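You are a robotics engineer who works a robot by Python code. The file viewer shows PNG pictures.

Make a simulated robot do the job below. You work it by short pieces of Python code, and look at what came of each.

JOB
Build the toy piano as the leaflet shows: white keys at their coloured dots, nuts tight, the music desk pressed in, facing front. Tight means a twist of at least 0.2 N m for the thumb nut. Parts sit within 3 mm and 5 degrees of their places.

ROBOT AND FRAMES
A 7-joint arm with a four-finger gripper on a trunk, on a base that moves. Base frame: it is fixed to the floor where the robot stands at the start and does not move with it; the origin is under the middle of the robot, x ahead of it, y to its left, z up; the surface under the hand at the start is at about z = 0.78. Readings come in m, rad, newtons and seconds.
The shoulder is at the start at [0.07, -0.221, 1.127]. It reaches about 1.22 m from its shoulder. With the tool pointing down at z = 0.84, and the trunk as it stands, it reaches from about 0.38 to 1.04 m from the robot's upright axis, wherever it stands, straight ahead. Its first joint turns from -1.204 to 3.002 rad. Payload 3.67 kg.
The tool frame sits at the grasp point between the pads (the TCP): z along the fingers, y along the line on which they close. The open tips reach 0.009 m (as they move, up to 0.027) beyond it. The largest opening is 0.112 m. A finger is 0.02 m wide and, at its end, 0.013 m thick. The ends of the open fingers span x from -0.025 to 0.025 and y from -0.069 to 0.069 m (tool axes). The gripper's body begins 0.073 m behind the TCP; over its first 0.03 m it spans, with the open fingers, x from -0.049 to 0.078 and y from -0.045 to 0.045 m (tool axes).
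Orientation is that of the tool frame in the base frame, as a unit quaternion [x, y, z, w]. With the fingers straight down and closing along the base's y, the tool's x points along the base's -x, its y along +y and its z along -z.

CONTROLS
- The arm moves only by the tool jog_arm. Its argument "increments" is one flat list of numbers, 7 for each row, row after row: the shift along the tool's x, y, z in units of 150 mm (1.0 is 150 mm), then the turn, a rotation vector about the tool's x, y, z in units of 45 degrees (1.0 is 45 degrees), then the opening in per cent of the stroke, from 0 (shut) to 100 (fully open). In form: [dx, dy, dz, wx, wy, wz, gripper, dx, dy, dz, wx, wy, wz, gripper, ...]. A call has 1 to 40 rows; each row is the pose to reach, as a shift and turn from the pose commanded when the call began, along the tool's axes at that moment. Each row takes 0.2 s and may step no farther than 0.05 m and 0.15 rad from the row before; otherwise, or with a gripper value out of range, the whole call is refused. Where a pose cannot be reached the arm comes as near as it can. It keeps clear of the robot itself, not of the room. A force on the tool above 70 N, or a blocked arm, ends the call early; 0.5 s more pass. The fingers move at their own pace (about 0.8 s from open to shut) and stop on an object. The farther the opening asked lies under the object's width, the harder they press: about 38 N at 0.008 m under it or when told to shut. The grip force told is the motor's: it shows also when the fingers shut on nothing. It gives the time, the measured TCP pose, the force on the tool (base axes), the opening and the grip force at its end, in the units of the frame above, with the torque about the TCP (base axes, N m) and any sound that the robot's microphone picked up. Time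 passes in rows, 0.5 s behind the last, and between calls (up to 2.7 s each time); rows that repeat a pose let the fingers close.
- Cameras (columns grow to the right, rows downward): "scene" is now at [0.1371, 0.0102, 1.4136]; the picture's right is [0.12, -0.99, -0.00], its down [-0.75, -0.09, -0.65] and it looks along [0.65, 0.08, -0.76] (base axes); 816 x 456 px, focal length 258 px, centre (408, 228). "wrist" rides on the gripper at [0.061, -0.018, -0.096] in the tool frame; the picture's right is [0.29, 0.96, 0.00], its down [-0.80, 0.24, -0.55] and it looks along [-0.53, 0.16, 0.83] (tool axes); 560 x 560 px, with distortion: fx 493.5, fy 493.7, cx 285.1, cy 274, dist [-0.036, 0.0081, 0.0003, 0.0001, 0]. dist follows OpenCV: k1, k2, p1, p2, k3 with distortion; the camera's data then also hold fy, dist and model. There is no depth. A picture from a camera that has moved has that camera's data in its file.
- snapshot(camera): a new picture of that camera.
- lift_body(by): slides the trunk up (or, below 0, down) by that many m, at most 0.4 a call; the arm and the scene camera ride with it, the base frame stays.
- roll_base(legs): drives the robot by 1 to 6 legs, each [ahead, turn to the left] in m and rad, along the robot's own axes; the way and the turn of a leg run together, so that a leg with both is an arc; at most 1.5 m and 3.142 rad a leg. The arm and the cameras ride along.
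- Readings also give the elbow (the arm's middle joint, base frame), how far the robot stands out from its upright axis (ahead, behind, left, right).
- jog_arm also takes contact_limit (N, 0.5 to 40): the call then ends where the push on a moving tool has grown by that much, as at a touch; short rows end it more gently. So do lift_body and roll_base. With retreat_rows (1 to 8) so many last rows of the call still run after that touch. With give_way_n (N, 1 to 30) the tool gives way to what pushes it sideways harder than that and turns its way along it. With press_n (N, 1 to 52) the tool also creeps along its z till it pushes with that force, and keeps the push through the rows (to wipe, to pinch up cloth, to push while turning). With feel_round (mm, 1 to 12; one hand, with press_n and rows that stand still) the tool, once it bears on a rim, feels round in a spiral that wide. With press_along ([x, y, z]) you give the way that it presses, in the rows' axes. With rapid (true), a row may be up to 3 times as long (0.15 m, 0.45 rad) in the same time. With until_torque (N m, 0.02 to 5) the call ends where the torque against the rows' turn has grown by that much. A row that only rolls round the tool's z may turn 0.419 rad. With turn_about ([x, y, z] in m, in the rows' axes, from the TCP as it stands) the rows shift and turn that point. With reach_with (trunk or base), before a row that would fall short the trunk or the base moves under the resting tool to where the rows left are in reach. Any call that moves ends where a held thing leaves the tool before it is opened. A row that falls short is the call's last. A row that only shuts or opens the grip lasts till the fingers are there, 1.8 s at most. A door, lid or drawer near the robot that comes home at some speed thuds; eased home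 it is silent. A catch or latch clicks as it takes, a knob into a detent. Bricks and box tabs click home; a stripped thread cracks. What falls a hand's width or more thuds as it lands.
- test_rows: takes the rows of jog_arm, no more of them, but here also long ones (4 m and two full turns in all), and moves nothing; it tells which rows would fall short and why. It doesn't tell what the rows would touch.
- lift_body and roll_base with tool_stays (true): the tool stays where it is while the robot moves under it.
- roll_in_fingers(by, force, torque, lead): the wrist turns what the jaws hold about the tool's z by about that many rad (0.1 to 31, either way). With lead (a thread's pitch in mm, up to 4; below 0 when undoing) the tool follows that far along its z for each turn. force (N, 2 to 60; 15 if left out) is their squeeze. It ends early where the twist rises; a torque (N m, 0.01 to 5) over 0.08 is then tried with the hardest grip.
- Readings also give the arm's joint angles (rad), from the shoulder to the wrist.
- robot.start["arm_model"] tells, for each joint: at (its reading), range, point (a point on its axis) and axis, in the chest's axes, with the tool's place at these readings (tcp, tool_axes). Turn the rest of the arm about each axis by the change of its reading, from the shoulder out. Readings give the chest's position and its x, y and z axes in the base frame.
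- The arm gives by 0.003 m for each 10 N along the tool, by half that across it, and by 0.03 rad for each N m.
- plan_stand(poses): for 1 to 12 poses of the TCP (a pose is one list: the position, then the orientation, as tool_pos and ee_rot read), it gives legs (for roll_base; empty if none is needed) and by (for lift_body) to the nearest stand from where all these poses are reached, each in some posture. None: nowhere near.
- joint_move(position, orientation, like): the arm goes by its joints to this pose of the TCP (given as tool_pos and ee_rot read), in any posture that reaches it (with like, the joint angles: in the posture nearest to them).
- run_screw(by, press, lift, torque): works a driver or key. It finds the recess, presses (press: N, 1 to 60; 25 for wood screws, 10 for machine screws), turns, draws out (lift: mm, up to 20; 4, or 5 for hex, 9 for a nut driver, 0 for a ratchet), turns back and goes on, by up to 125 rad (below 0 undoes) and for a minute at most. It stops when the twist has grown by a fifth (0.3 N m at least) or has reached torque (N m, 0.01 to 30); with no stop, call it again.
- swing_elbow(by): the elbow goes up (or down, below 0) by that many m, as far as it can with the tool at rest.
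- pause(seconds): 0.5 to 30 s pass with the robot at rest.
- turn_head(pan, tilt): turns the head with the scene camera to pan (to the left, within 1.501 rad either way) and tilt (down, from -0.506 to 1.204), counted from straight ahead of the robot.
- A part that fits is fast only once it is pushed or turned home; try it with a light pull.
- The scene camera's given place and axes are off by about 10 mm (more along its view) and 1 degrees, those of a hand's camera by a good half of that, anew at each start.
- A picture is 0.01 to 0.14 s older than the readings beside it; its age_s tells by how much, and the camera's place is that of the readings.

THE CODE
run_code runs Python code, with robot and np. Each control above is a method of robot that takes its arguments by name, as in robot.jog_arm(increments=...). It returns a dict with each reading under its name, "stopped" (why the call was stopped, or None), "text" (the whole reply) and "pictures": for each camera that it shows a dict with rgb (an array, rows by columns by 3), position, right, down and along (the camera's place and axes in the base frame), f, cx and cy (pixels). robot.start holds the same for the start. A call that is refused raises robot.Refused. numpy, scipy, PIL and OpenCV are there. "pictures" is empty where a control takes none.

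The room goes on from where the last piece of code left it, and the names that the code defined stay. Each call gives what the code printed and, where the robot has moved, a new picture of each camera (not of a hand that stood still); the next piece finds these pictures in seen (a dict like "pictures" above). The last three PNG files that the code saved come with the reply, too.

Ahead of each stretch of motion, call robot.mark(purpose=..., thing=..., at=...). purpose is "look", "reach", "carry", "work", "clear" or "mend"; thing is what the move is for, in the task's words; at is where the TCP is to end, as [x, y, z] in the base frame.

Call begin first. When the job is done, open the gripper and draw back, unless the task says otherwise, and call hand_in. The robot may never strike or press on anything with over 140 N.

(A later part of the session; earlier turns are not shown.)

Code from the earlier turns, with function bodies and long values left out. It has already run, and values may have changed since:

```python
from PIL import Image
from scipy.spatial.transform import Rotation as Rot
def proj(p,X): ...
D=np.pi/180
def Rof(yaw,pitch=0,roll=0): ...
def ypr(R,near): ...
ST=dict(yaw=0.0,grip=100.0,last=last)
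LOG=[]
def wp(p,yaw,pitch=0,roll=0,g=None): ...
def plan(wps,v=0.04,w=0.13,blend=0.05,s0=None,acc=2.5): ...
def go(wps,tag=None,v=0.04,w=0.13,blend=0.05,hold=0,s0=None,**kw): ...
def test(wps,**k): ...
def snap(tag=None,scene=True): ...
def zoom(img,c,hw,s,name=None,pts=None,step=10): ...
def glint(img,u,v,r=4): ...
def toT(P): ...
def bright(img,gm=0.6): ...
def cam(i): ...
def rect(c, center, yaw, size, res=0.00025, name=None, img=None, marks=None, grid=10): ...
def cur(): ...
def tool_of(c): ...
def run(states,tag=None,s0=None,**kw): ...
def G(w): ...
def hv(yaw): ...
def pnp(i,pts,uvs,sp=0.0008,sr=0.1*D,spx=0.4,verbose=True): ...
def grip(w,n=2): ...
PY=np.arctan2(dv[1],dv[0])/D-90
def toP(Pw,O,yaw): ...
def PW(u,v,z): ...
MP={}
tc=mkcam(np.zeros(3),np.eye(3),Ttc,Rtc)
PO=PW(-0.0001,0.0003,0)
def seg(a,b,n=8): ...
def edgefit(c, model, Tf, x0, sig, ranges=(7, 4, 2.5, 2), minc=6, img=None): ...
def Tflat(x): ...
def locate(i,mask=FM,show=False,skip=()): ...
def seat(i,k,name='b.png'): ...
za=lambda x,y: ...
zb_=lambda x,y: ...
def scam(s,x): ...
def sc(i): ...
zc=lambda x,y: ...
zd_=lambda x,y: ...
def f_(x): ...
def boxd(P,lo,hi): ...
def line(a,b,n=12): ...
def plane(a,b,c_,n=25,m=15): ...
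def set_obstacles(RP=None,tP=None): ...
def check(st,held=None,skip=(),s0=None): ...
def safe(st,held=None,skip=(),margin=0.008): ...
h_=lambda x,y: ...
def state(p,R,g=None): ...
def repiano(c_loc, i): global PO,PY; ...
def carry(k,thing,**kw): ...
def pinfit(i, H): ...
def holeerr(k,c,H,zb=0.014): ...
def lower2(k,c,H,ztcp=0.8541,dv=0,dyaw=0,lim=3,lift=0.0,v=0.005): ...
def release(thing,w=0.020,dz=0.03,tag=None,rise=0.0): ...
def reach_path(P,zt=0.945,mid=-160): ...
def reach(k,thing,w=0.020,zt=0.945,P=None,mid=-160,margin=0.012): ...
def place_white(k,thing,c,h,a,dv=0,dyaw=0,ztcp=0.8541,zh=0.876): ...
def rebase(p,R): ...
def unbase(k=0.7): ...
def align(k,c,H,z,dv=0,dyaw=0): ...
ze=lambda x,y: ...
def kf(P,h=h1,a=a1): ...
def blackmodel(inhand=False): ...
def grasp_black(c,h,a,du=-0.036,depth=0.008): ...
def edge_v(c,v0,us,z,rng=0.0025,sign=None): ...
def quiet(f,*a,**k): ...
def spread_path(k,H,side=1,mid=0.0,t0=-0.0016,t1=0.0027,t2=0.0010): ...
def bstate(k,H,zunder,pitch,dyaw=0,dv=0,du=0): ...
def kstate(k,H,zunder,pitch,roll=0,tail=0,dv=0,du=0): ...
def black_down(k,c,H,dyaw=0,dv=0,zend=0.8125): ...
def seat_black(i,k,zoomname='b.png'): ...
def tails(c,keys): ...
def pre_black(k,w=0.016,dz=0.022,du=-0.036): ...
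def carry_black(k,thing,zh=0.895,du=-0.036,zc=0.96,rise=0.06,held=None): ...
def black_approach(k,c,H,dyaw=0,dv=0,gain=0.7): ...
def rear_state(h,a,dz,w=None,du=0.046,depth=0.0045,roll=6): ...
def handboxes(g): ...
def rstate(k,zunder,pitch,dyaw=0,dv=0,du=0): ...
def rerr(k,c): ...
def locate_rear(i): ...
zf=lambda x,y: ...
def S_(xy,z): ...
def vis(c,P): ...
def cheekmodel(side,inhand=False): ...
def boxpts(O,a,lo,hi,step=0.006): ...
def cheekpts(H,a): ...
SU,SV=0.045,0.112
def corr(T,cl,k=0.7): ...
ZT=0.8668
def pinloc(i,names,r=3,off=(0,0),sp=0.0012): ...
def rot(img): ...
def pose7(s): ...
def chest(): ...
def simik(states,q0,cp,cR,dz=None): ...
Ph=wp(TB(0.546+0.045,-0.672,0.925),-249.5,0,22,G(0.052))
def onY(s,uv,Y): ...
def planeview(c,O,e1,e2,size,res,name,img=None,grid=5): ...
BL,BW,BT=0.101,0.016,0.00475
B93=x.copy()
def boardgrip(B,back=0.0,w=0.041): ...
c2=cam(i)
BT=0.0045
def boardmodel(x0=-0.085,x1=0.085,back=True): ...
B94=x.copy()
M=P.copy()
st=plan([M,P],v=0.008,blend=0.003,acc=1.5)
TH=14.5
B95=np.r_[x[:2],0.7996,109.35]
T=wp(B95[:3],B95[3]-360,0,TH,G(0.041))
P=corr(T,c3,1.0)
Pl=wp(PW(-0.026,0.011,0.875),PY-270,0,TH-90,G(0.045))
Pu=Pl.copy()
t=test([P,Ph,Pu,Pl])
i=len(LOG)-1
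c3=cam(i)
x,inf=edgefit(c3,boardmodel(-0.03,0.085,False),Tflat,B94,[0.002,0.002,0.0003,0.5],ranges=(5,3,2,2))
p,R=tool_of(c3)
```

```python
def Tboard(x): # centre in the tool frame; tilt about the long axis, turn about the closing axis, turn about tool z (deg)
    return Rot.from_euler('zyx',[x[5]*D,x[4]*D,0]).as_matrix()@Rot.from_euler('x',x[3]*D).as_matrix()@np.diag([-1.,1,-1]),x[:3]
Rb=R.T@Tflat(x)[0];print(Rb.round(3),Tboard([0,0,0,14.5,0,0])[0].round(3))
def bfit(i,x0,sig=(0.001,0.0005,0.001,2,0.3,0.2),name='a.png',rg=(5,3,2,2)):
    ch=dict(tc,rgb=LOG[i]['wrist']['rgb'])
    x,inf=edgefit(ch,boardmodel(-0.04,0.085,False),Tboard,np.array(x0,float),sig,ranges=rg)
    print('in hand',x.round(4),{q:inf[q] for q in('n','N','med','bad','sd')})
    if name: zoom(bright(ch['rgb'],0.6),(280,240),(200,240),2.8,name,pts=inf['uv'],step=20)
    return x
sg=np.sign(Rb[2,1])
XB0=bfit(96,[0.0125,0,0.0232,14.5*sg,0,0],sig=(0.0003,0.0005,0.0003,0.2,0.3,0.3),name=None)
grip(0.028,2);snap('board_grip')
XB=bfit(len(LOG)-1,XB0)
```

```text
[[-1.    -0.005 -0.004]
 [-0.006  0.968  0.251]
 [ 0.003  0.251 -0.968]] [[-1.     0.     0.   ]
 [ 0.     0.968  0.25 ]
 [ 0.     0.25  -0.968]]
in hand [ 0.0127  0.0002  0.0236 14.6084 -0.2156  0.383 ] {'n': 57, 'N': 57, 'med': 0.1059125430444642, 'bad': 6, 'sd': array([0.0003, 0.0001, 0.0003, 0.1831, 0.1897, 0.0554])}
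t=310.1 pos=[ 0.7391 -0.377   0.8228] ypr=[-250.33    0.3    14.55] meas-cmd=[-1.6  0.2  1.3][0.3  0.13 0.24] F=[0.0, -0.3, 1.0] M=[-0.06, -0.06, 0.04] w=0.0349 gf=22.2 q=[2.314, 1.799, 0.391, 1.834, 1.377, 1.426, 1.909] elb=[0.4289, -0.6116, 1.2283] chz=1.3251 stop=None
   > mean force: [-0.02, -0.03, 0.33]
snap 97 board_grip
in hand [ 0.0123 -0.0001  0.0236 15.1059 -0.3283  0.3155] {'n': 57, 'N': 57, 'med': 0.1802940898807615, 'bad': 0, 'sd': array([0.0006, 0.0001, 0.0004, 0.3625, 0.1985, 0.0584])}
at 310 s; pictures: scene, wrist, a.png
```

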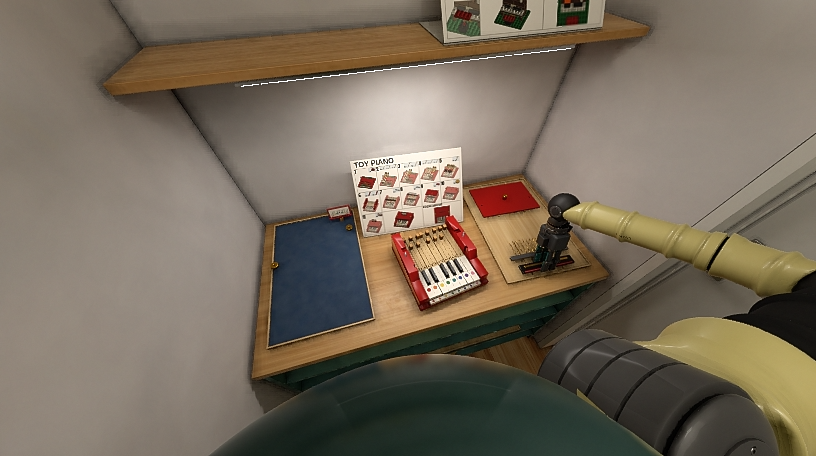

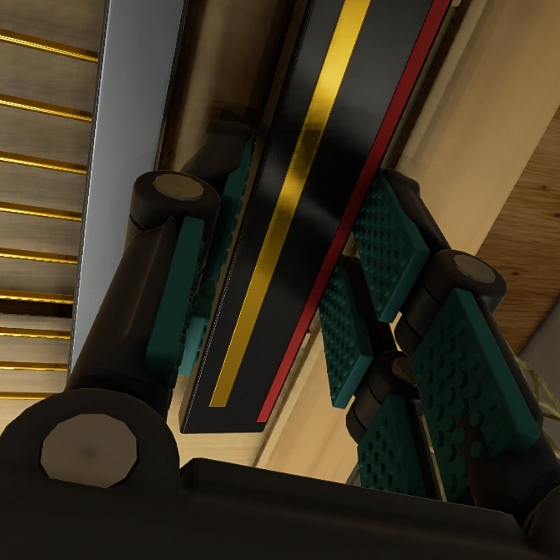

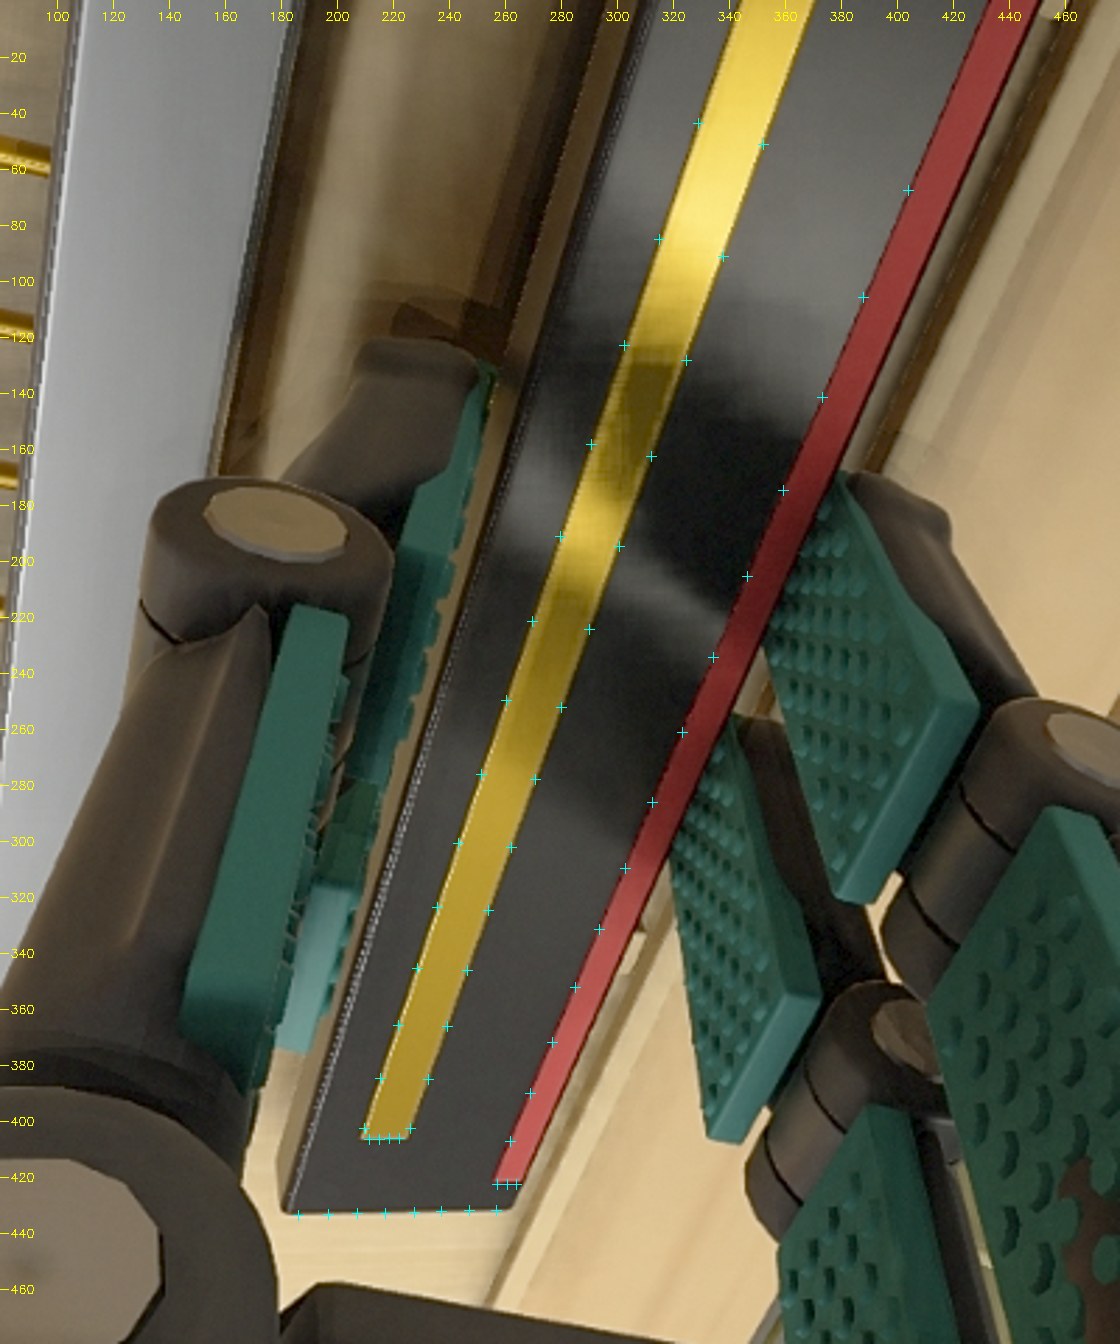

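```python
robot.mark(purpose="carry",thing="name board",at=list(PW(-0.026,0.012,0.876)))
s=cur();s[:3]-=0.03*Rof(*s[3:6])[:,2]*0+np.array([0,0,-0.03])
r=go([s],v=0.02);snap('board_lift')
XB=bfit(len(LOG)-1,XB,name=None)
def board_tool(u,v,z,XB,yaw=0,lean=0,rock=0):
    # tool state that puts the board's centre at (u,v,z), upright; yaw about z, lean about v, rock about u (deg)
    Rw=Rot.from_euler('z',(PY+yaw)*D).as_matrix()@Rot.from_euler('yx',[lean*D,rock*D]).as_matrix()@np.array([[0,0,-1],[1,0,0],[0,-1,0.]])
    Rb,tb=Tboard(XB);R=Rw@Rb.T
    return state(PW(u,v,z)-R@tb,R)
SLU=SU-0.048
Hh=board_tool(SLU,0,0.867+0.016+0.012,XB);print(toP(Hh[:3],PO,PY),Hh[3:6]/D)
HB=[((XB[0]-0.102,-0.017,0.014),(XB[0]+0.102,0.017,0.033))]
s=cur();A=s.copy();A[2]=0.945;A[5]=10*D
B=Hh.copy();B[2]=0.945
wps=[A,B,Hh];st=plan(wps,v=0.035,w=0.12,blend=[0.06,0.04]);print(len(st))
print(check(st,HB));test(wps,v=0.035,w=0.12,blend=[0.06,0.04])
cp,cR=chest();o=simik(st,ST['last']['joint angles'],cp,cR)
for k in list(range(0,len(st),3))+[len(st)-1]: print(k,np.round(o[k][0],2),'elb',np.round(o[k][1],2),'wr',np.round(o[k][2],2),round(o[k][3],4))
```

```text
t=311.4 pos=[ 0.7381 -0.3772  0.853 ] ypr=[-250.44    0.38   14.6 ] meas-cmd=[-2.6 -0.   1.5][0.19 0.22 0.29] F=[0.2, 0.1, -0.1] M=[-0.04, -0.01, -0.01] w=0.0343 gf=22.9 q=[2.286, 1.833, 0.494, 1.871, 1.37, 1.508, 1.911] elb=[0.4159, -0.6193, 1.2252] chz=1.3271 stop=None
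snap 98 board_lift
in hand [ 0.0122 -0.0001  0.0237 15.1519 -0.3631  0.3132] {'n': 57, 'N': 57, 'med': 0.17166212549928678, 'bad': 0, 'sd': array([0.0006, 0.0001, 0.0004, 0.3613, 0.191 , 0.0573])}
[-0.0258  0.0124  0.9011] [-241.0604   -0.3972  -74.85  ]
18
{'studs': 0.036, 'hammers': 0.088, 'leaflet': 0.203, 'wallL': 9.0, 'wallB': 0.361, 'wallR': 0.117, 'desk': 0.369, 'cheekLp': 0.009, 'cheekRp': 0.01, 'chime': 0.018}
18 every row is in reach
0 [2.28 1.84 0.51 1.88 1.36 1.52 1.91] elb [ 0.17 -0.73  1.22] wr [ 0.61 -0.62  1.07] 0.0
3 [2.27 1.96 0.74 2.04 1.3  1.62 1.93] elb [ 0.12 -0.73  1.19] wr [ 0.58 -0.6   1.16] 0.0
6 [2.3  2.07 0.69 2.28 1.05 1.39 2.06] elb [ 0.08 -0.71  1.15] wr [ 0.52 -0.51  1.16] 0.0
9 [2.36 2.17 0.5  2.44 0.66 1.15 2.2 ] elb [ 0.05 -0.68  1.1 ] wr [ 0.46 -0.42  1.13] 0.0
12 [2.49 2.37 0.21 2.51 0.17 0.94 2.26] elb [ 0.02 -0.62  1.01] wr [ 0.42 -0.35  1.07] 0.0
15 [ 2.57  2.57 -0.03  2.43 -0.35  0.63  2.39] elb [-0.   -0.53  0.94] wr [ 0.4  -0.27  0.99] 0.0038
17 [ 2.56  2.57 -0.06  2.38 -0.45  0.6   2.48] elb [-0.01 -0.53  0.94] wr [ 0.4  -0.27  0.96] 0.0005
at 311 s; pictures: scene, wrist
```

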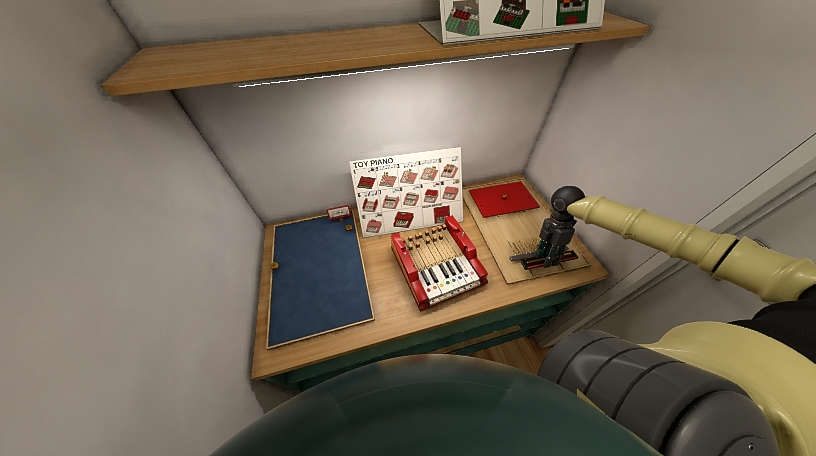

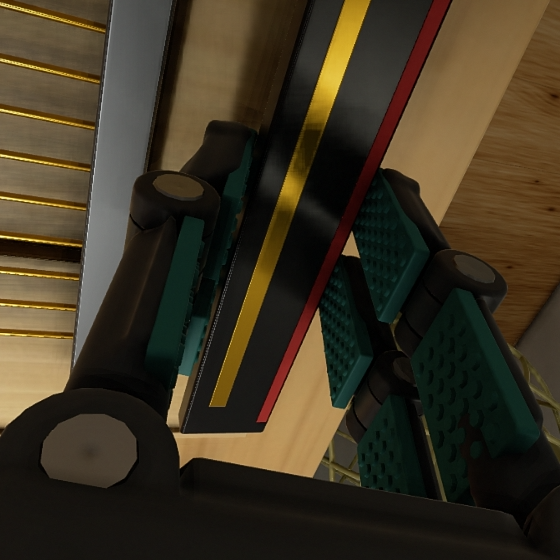

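```python
Hh[2]+=0.002;wps=[A,B,Hh];st=plan(wps,v=0.035,w=0.11,blend=[0.06,0.04]);safe(st,HB)
r=run(st);snap('board_hov');i=len(LOG)-1
XB=bfit(i,XB,name=None)
c=cam(i)
def cheekW(side): return [(PW(SU,side*SV,ZT)+Rot.from_euler('z',PY*D).apply(m[0]),Rot.from_euler('z',PY*D).apply(m[1])) for m in cheekmodel(side)]
zoom(bright(c['rgb'],0.6),(280,280),280,2.4,'a.png',pts=proj(c,[m[0] for m in cheekW(1)]+[PW(*x) for n,x in MP.items() if n[:3]=='pin']),step=20);
```

```text
clearance {'studs': 0.037, 'hammers': 0.089, 'cheekLp': 0.011, 'cheekRp': 0.012, 'chime': 0.018}
t=315.6 pos=[ 0.6571 -0.0069  0.9049] ypr=[-241.08   -0.28  -74.49] meas-cmd=[-1.3  0.8  1.8][-0.02  0.12  0.36] F=[0.0, -0.1, 0.6] M=[0.04, 0.04, -0.01] w=0.0343 gf=22.2 q=[2.564, 2.475, -0.098, 2.381, -0.515, 0.634, 2.618] elb=[0.2133, -0.5164, 0.9616] chz=1.327 stop=None
snap 99 board_hov
in hand [ 0.0121 -0.0001  0.0235 15.564  -0.0122  0.308 ] {'n': 57, 'N': 57, 'med': 0.18627190701764879, 'bad': 0, 'sd': array([0.0006, 0.0001, 0.0005, 0.3769, 0.2233, 0.0566])}
at 316 s; pictures: scene, wrist, a.png
```

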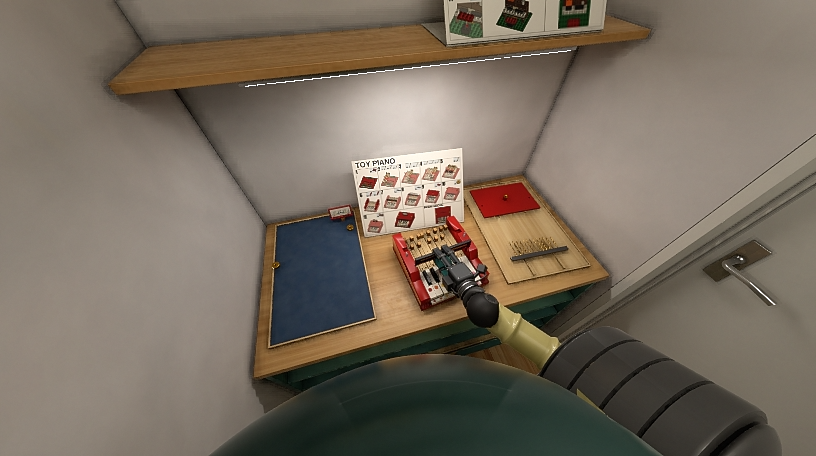

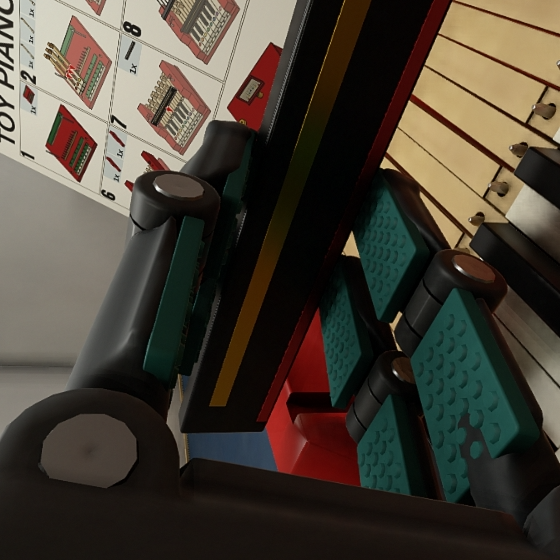

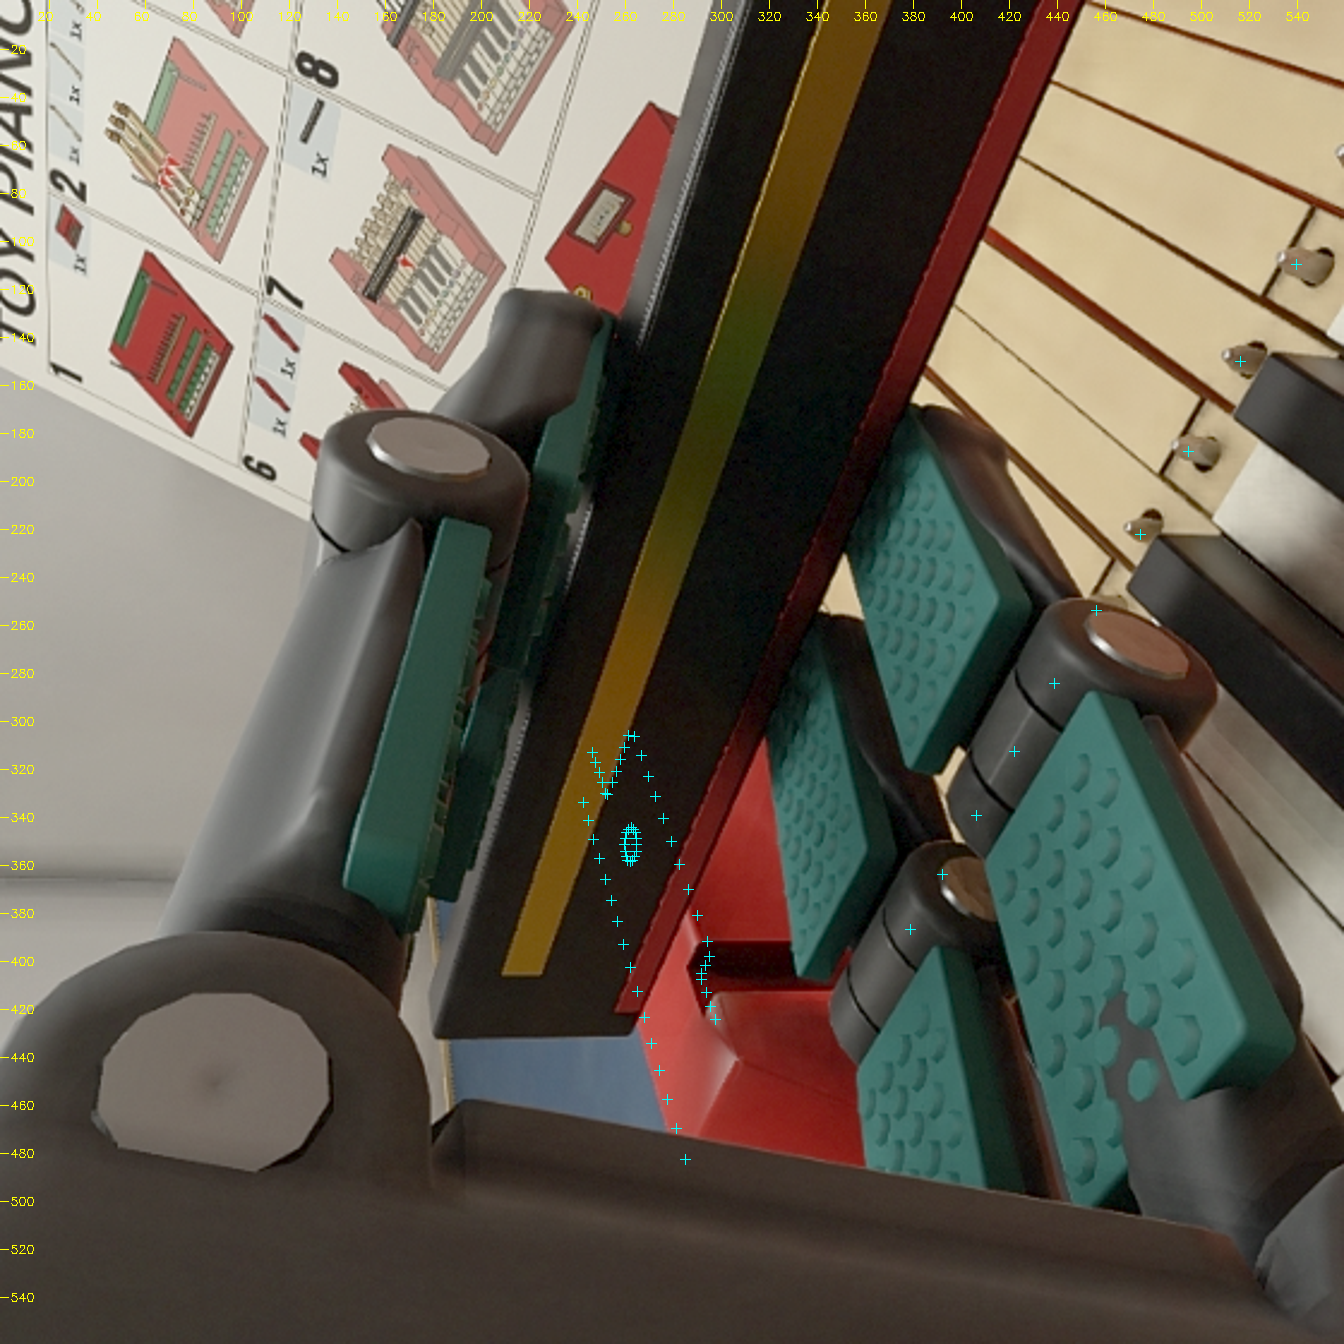

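```python
img=c['rgb']
zoom(bright(img,0.55),(295,420),(50,55),11,'a.png',step=10)
zoom(bright(img,0.8),(505,145),(55,95),6.5,'b.png',step=10,pts=proj(c,[PW(*x) for n,x in MP.items() if n[:3]=='pin']))
print({n:proj(c,PW(*x))[0].round(1) for n,x in MP.items() if n[:3]=='pin'})
# slot corners seen from above in the pictures after each cheek was set
c85=locate(85,mask=None);c91=locate(91,mask=None)
a1=rect(c85,PW(SLU,0.10,ZT),PY*D,(0.05,0.04),0.00007,img=bright(c85['rgb'],0.7),grid=5)
a2=rect(c91,PW(SLU,-0.10,ZT),PY*D,(0.05,0.04),0.00007,img=bright(c91['rgb'],0.7),grid=5)
Image.fromarray(np.hstack([a1,a2])).save('c.png')
```

```text
{'pinC': array([378.7, 386.6]), 'pinC#': array([392.1, 363.7]), 'pinD': array([406.6, 339.2]), 'pinD#': array([422.1, 312.7]), 'pinE': array([438.8, 284.1]), 'pinF': array([456.3, 253.9]), 'pinF#': array([474.8, 222.1]), 'pinG': array([494.7, 187.7]), 'pinG#': array([516.3, 150.3]), 'pinA': array([539.6, 109.7]), 'pinA#': array([565. ,  65.5]), 'pinB': array([592.6,  17.2]), 'pinC2': array([635.1, -57.2])}
['pinC', 'pinC#', 'pinD', 'pinG#', 'pinA'] [ 0.5585 -1.4781]
pnp 85 d [-0.53 -0.41  0.14] [-0.02  0.   -0.05] res [[0.0, 0.1], [-0.4, -0.2], [0.5, 0.0], [-0.2, -0.1], [0.1, 0.3]]
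['pinF#', 'pinG', 'pinG#', 'pinA', 'pinA#'] [ 0.7505 -2.8979]
pnp 91 d [-1.1  -0.54  0.42] [-0.    0.03  0.03] res [[0.0, 0.1], [-0.1, 0.1], [0.0, -0.1], [-0.0, -0.1], [0.0, 0.1]]
at 316 s; pictures: a.png, b.png, c.png
```

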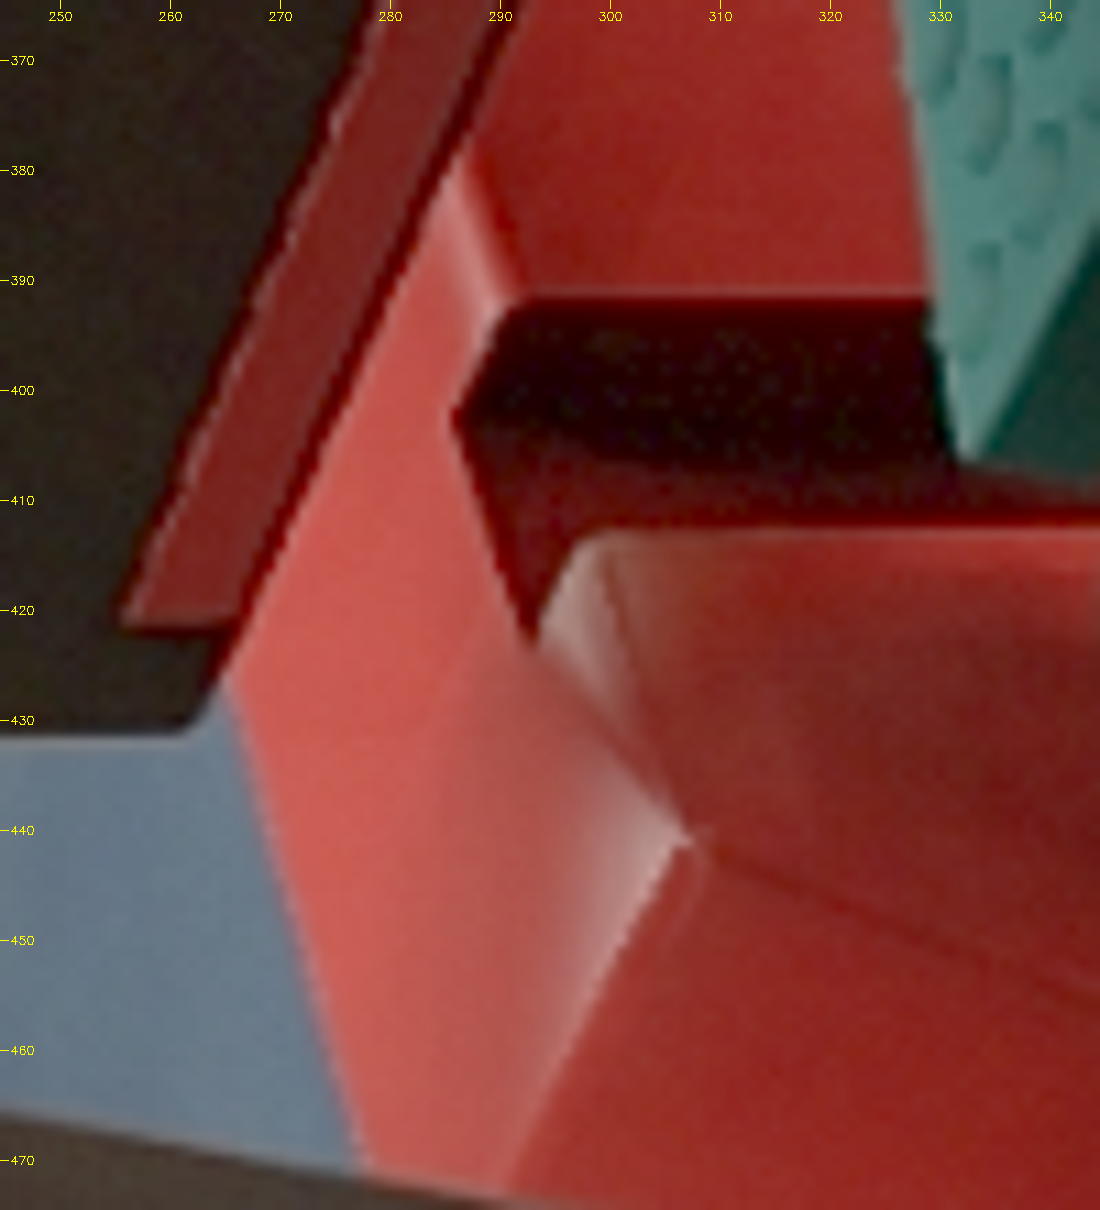

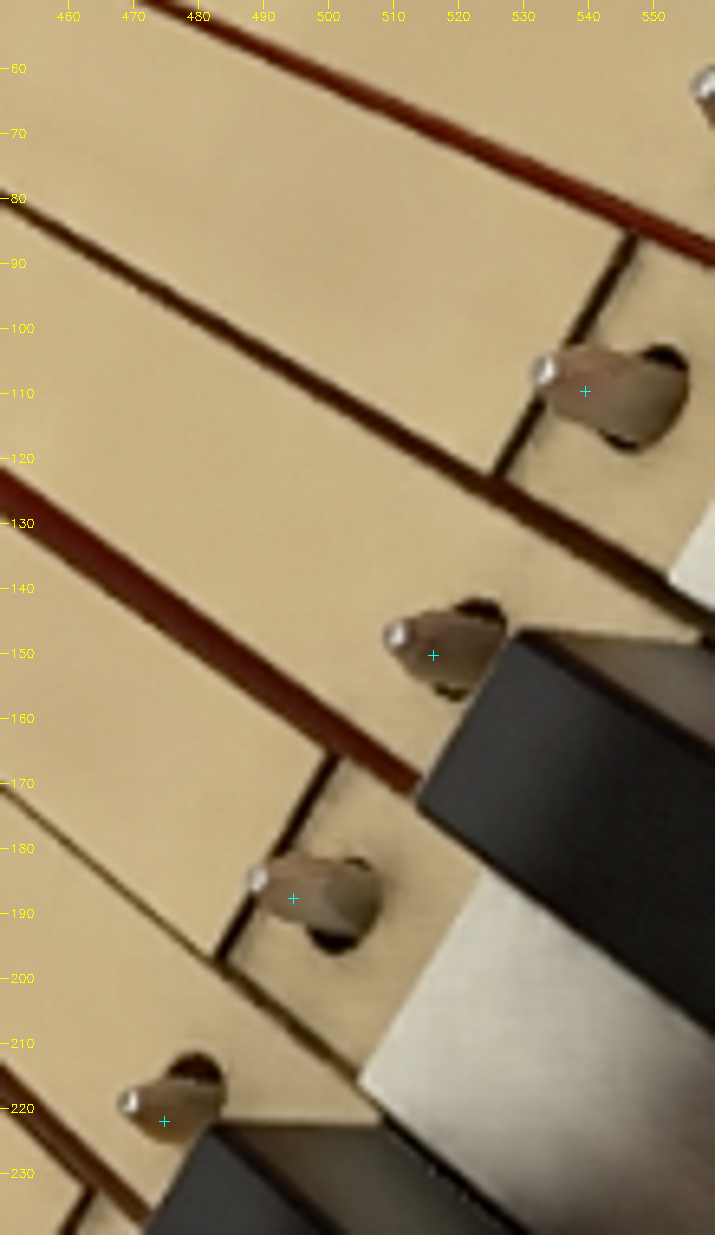

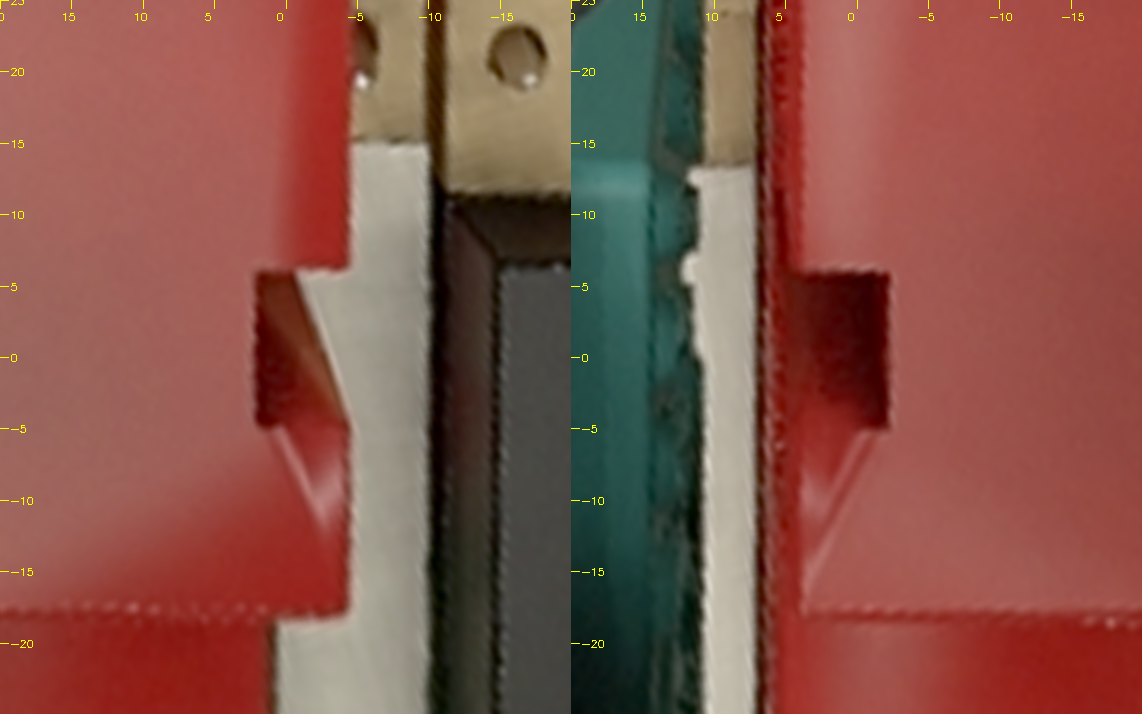

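```python
SLU=-0.0024
SL={'bo':(0.0031,0.1022),'fo':(-0.0079,0.1022),'bi':(0.0031,0.0957),'fi':(-0.0079,0.0957),'tf':(-0.0212,0.0957)}
def slotpnp(i,so,po):
    pts=[PW(*SL[k],ZT) for k in so]+[PW(*MP[k]) for k in po]
    return pnp(i,pts,list(so.values())+list(po.values()),sp=0.002,sr=0.25*D)
def boardnow(cl,XB):
    p,R=tool_of(cl);Rb,tb=Tboard(XB);out={}
    for nm,q in{'Lbot':(BL,BW,0),'Rbot':(-BL,BW,0),'Ltop':(BL,-BW,0),'mid':(0,0,0)}.items(): out[nm]=toP(p+R@(tb+Rb@q),PO,PY)
    print({k:np.round(v*1000,1).tolist() for k,v in out.items()},np.round(ypr(R,cur()[3])/D,2));return out
cl=slotpnp(99,{'bo':(285.6,402.3),'fo':(293,423.8),'bi':(291.5,391.7),'fi':(298.5,413),'tf':(307,441)},{'pinA':(533.6,106.6),'pinG#':(510.7,147.2),'pinG':(489.2,184.8),'pinF#':(469.5,219.2),'pinA#':(558.3,63)})
XBm=np.array([0.0122,-0.0001,0.0236,15.2,-0.3,0.31])
boardnow(cl,XBm);boardnow(cl,XB);boardnow(c,XBm);
```

```text
pnp 99 d [-1.57 -0.45 -1.63] [-0.11 -0.24 -0.05] res [[0.5, -0.1], [0.1, -0.4], [-0.7, 0.3], [-0.4, 0.1], [0.8, 0.1], [-0.0, 0.2], [-0.2, 0.2], [-0.1, -0.1], [-0.1, 0.0], [0.3, -0.3]]
{'Lbot': [-6.1, 103.3, 881.0], 'Rbot': [-6.7, -98.7, 881.7], 'Ltop': [-6.0, 103.4, 913.0], 'mid': [-6.3, 2.4, 897.3]} [-241.17   -0.58  -74.68]
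{'Lbot': [-5.5, 103.4, 880.9], 'Rbot': [-7.1, -98.6, 881.9], 'Ltop': [-5.7, 103.6, 912.9], 'mid': [-6.4, 2.5, 897.4]} [-241.17   -0.58  -74.68]
{'Lbot': [-4.6, 103.1, 882.9], 'Rbot': [-5.1, -98.9, 882.9], 'Ltop': [-4.5, 103.0, 914.9], 'mid': [-4.8, 2.1, 898.9]} [-241.12   -0.38  -74.52]
at 316 s; pictures: none, as the robot has not moved
```

```python
XBm=np.array([0.0122,-0.0001,0.0236,15.3,-0.2,0.31])
T=board_tool(SLU,0,ZT+0.016+0.0040,XBm,rock=-0.5)
P=corr(T,cl,0.8)
r=go([P],v=0.006,w=0.05);snap('board_al');i=len(LOG)-1
c=cam(i);img=c['rgb']
def slotview(c,name='a.png'):
    uv=proj(c,[PW(*q,ZT) for q in SL.values()]);print({k:v.round(1).tolist() for k,v in zip(SL,uv)})
    a1=zoom(bright(c['rgb'],0.55),(272,425),(42,45),12,step=10,pts=uv)
    a2=zoom(bright(c['rgb'],0.8),(490,150),(70,135),4,step=10,pts=proj(c,[PW(*x) for n,x in MP.items() if n[:3]=='pin']))
    Image.fromarray(np.hstack([a1,a2])).save(name)
slotview(c)
print({n:(proj(c,PW(*x))[0].round(1),glint(img,*(proj(c,PW(*x))[0]+[-5,-3]),5).round(1)) for n,x in MP.items() if n in('pinF#','pinG','pinG#','pinA','pinA#')})
```

```text
delta [  4.6  -0.3 -10.6] [ 0.21 -0.22 -0.02]
t=316.9 pos=[ 0.6613 -0.006   0.8926] ypr=[-241.1    -0.31  -74.61] meas-cmd=[-1.7  1.9  0.1][-0.26  0.3   0.25] F=[-0.2, -1.0, -0.7] M=[0.0, 0.03, 0.01] w=0.0343 gf=22.3 q=[2.571, 2.489, -0.101, 2.354, -0.525, 0.613, 2.621] elb=[0.2114, -0.5111, 0.9554] chz=1.3269 stop=None
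snap 100 board_al
{'bo': [265.8, 417.8], 'fo': [272.3, 440.5], 'bi': [270.3, 407.5], 'fi': [277.1, 430.1], 'tf': [286.1, 460.2]}
{'pinF#': (array([452.9, 229.5]), array([446.9, 225.9])), 'pinG': (array([472.9, 193.6]), array([467.7, 189.1])), 'pinG#': (array([494.7, 154.6]), array([488.5, 151.1])), 'pinA': (array([518.4, 111.9]), array([512. , 108.8])), 'pinA#': (array([544.3,  65.2]), array([537.1,  62.4]))}
at 317 s; pictures: scene, wrist, a.png
```

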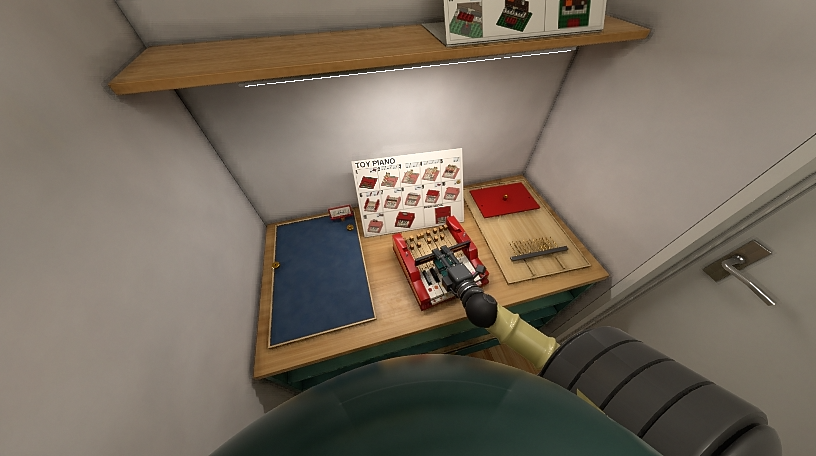

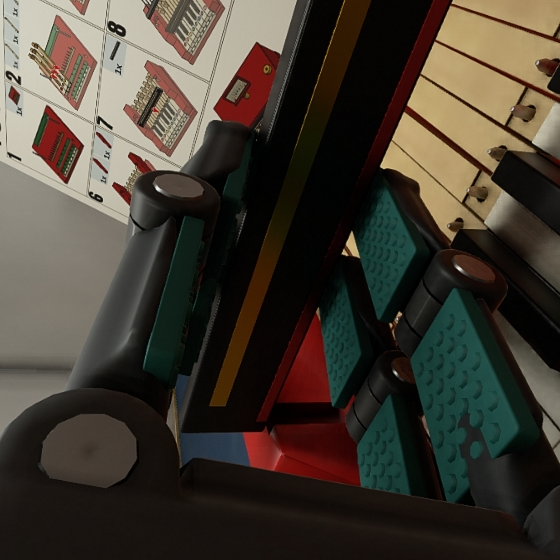

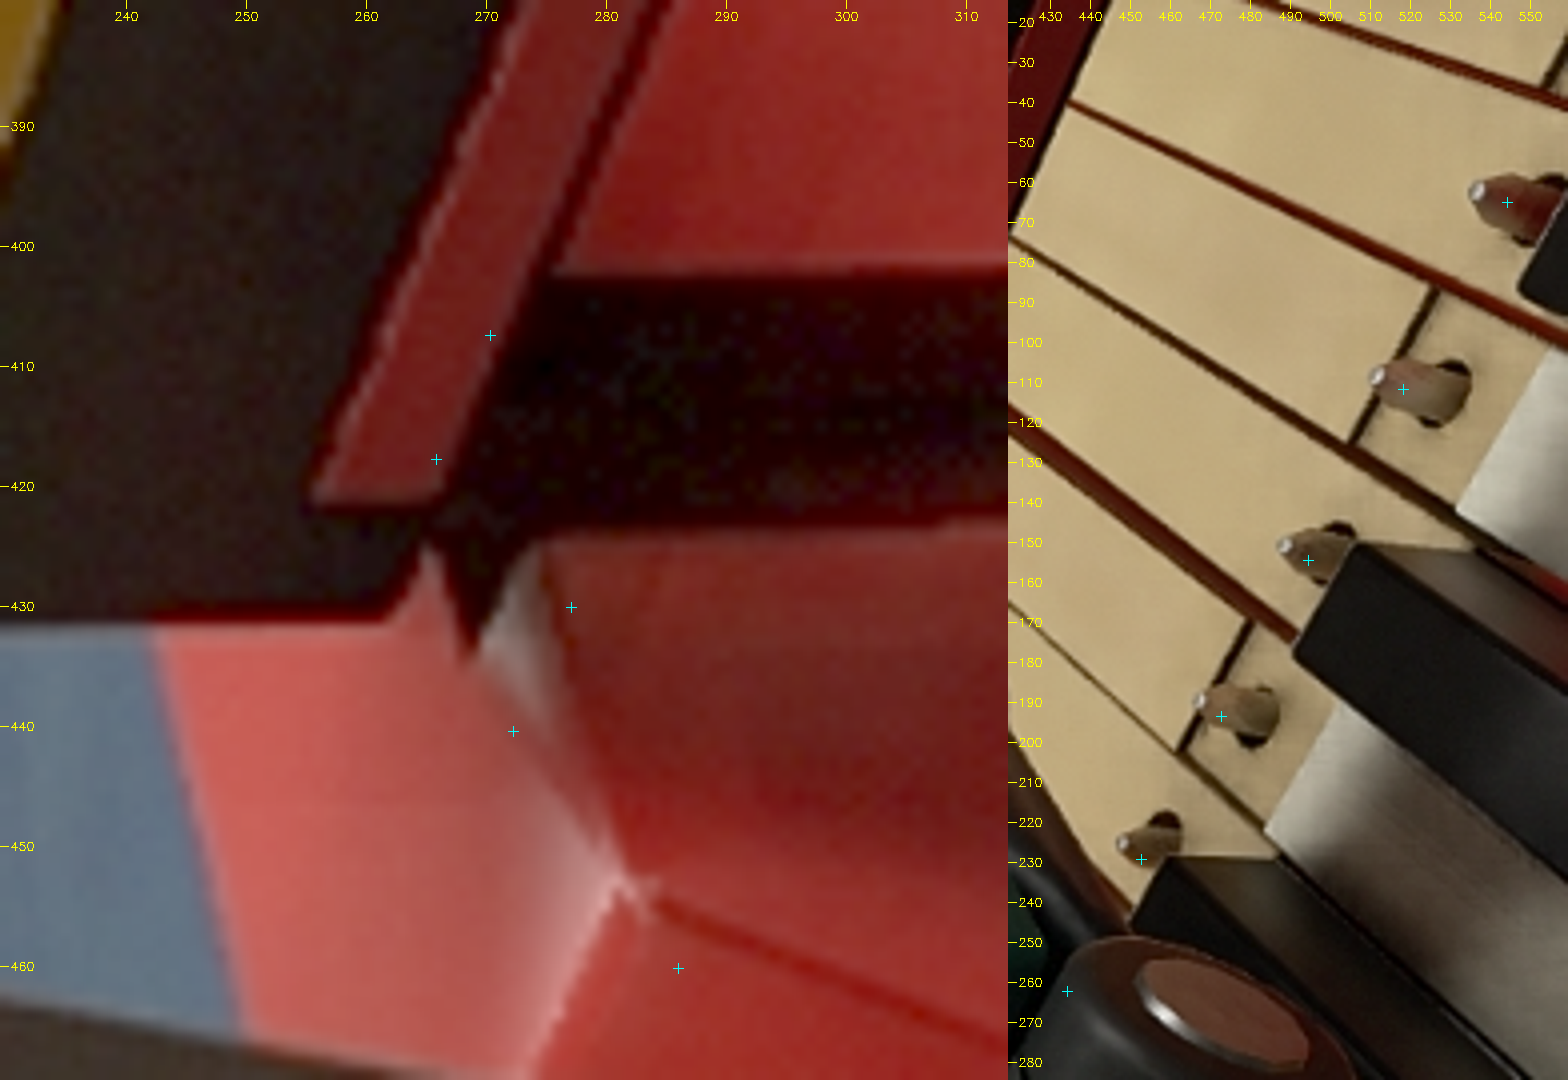

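```python
cl=slotpnp(100,{'fo':(268.3,435.2),'fi':(273.8,424.5),'tf':(282,453.7)},{'pinA':(512,108.8),'pinG#':(488.5,151.1),'pinG':(467.3,189.6),'pinF#':(447.2,225.7),'pinA#':(536.8,62.4)})
o=boardnow(cl,XBm)
p,R=tool_of(cl);Rb,tb=Tboard(XBm)
cn=[p+R@(tb+Rb@q) for q in[(BL,BW,BT),(BL,BW,-BT),(BL,-BW,BT)]]
print(proj(cl,cn).round(1),[toP(q,PO,PY).round(4) for q in cn])
```

```text
pnp 100 d [-2.25 -1.22 -0.7 ] [-0.07 -0.1   0.08] res [[0.4, -0.3], [-0.4, 0.0], [0.1, 0.4], [-0.3, -0.1], [-0.0, -0.1], [-0.2, 0.2], [0.2, -0.3], [0.3, 0.1]]
{'Lbot': [-2.0, 101.4, 869.8], 'Rbot': [-2.6, -100.6, 870.5], 'Ltop': [-2.0, 101.5, 901.8], 'mid': [-2.3, 0.5, 886.1]} [-241.05   -0.56  -74.65]
[[261.4 431.1]
 [256.6 412.7]
 [180.9 433.4]] [array([-0.0065,  0.1014,  0.8698]), array([0.0025, 0.1014, 0.8698]), array([-0.0065,  0.1016,  0.9018])]
at 317 s; pictures: none, as the robot has not moved
```

```python
A=cur();A[:3]+=-0.0001*hv(PY)-0.0005*hv(PY+90);A[2]-=0.002
P=A.copy();P[2]-=0.013
r=run(plan([A,P],v=0.003,acc=1.5,blend=0.001),contact_limit=3);snap('board_in');i=len(LOG)-1
c=cam(i);img=c['rgb'];slotview(c)
XB=bfit(i,XBm,name=None)
print({n:(proj(c,PW(*x))[0].round(1),glint(img,*(proj(c,PW(*x))[0]+[-5,-3]),5).round(1)) for n,x in MP.items() if n in('pinF#','pinG','pinG#','pinA','pinA#')})
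```

```text
t=318.3 pos=[ 0.6619 -0.0064  0.8906] ypr=[-241.1    -0.31  -74.61] meas-cmd=[-1.3  2.  13.1][-0.26  0.3   0.25] F=[-0.8, -0.9, -0.2] M=[0.06, 0.02, 0.05] w=0.0343 gf=22.5 q=[2.571, 2.482, -0.105, 2.349, -0.536, 0.609, 2.635] elb=[0.212, -0.5116, 0.9573] chz=1.3269 stop=stopped in row 4: the force on the tool changed by as much as was asked; the commanded pose now lies on the row's line, as far along as the tool got
   > stopped in row 4: the force on the tool changed by as much as was asked; the commanded pose now lies on the row's line, as far along as the tool got
snap 101 board_in
{'bo': [260.3, 417.1], 'fo': [266.5, 439.7], 'bi': [264.7, 406.7], 'fi': [271.2, 429.4], 'tf': [279.9, 459.5]}
in hand [ 0.012  -0.0002  0.0234 15.2813  0.076   0.1627] {'n': 57, 'N': 57, 'med': 0.22214904361218857, 'bad': 0, 'sd': array([0.0006, 0.0001, 0.0005, 0.4344, 0.2268, 0.0584])}
{'pinF#': (array([446.5, 228.3]), array([440.8, 224.8])), 'pinG': (array([466.3, 192.3]), array([459.9, 189.9])), 'pinG#': (array([487.9, 153.1]), array([481.1, 150.9])), 'pinA': (array([511.4, 110.3]), array([503.9, 108.9])), 'pinA#': (array([537. ,  63.4]), array([528.9,  61.8]))}
at 318 s; pictures: scene, wrist, a.png
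```

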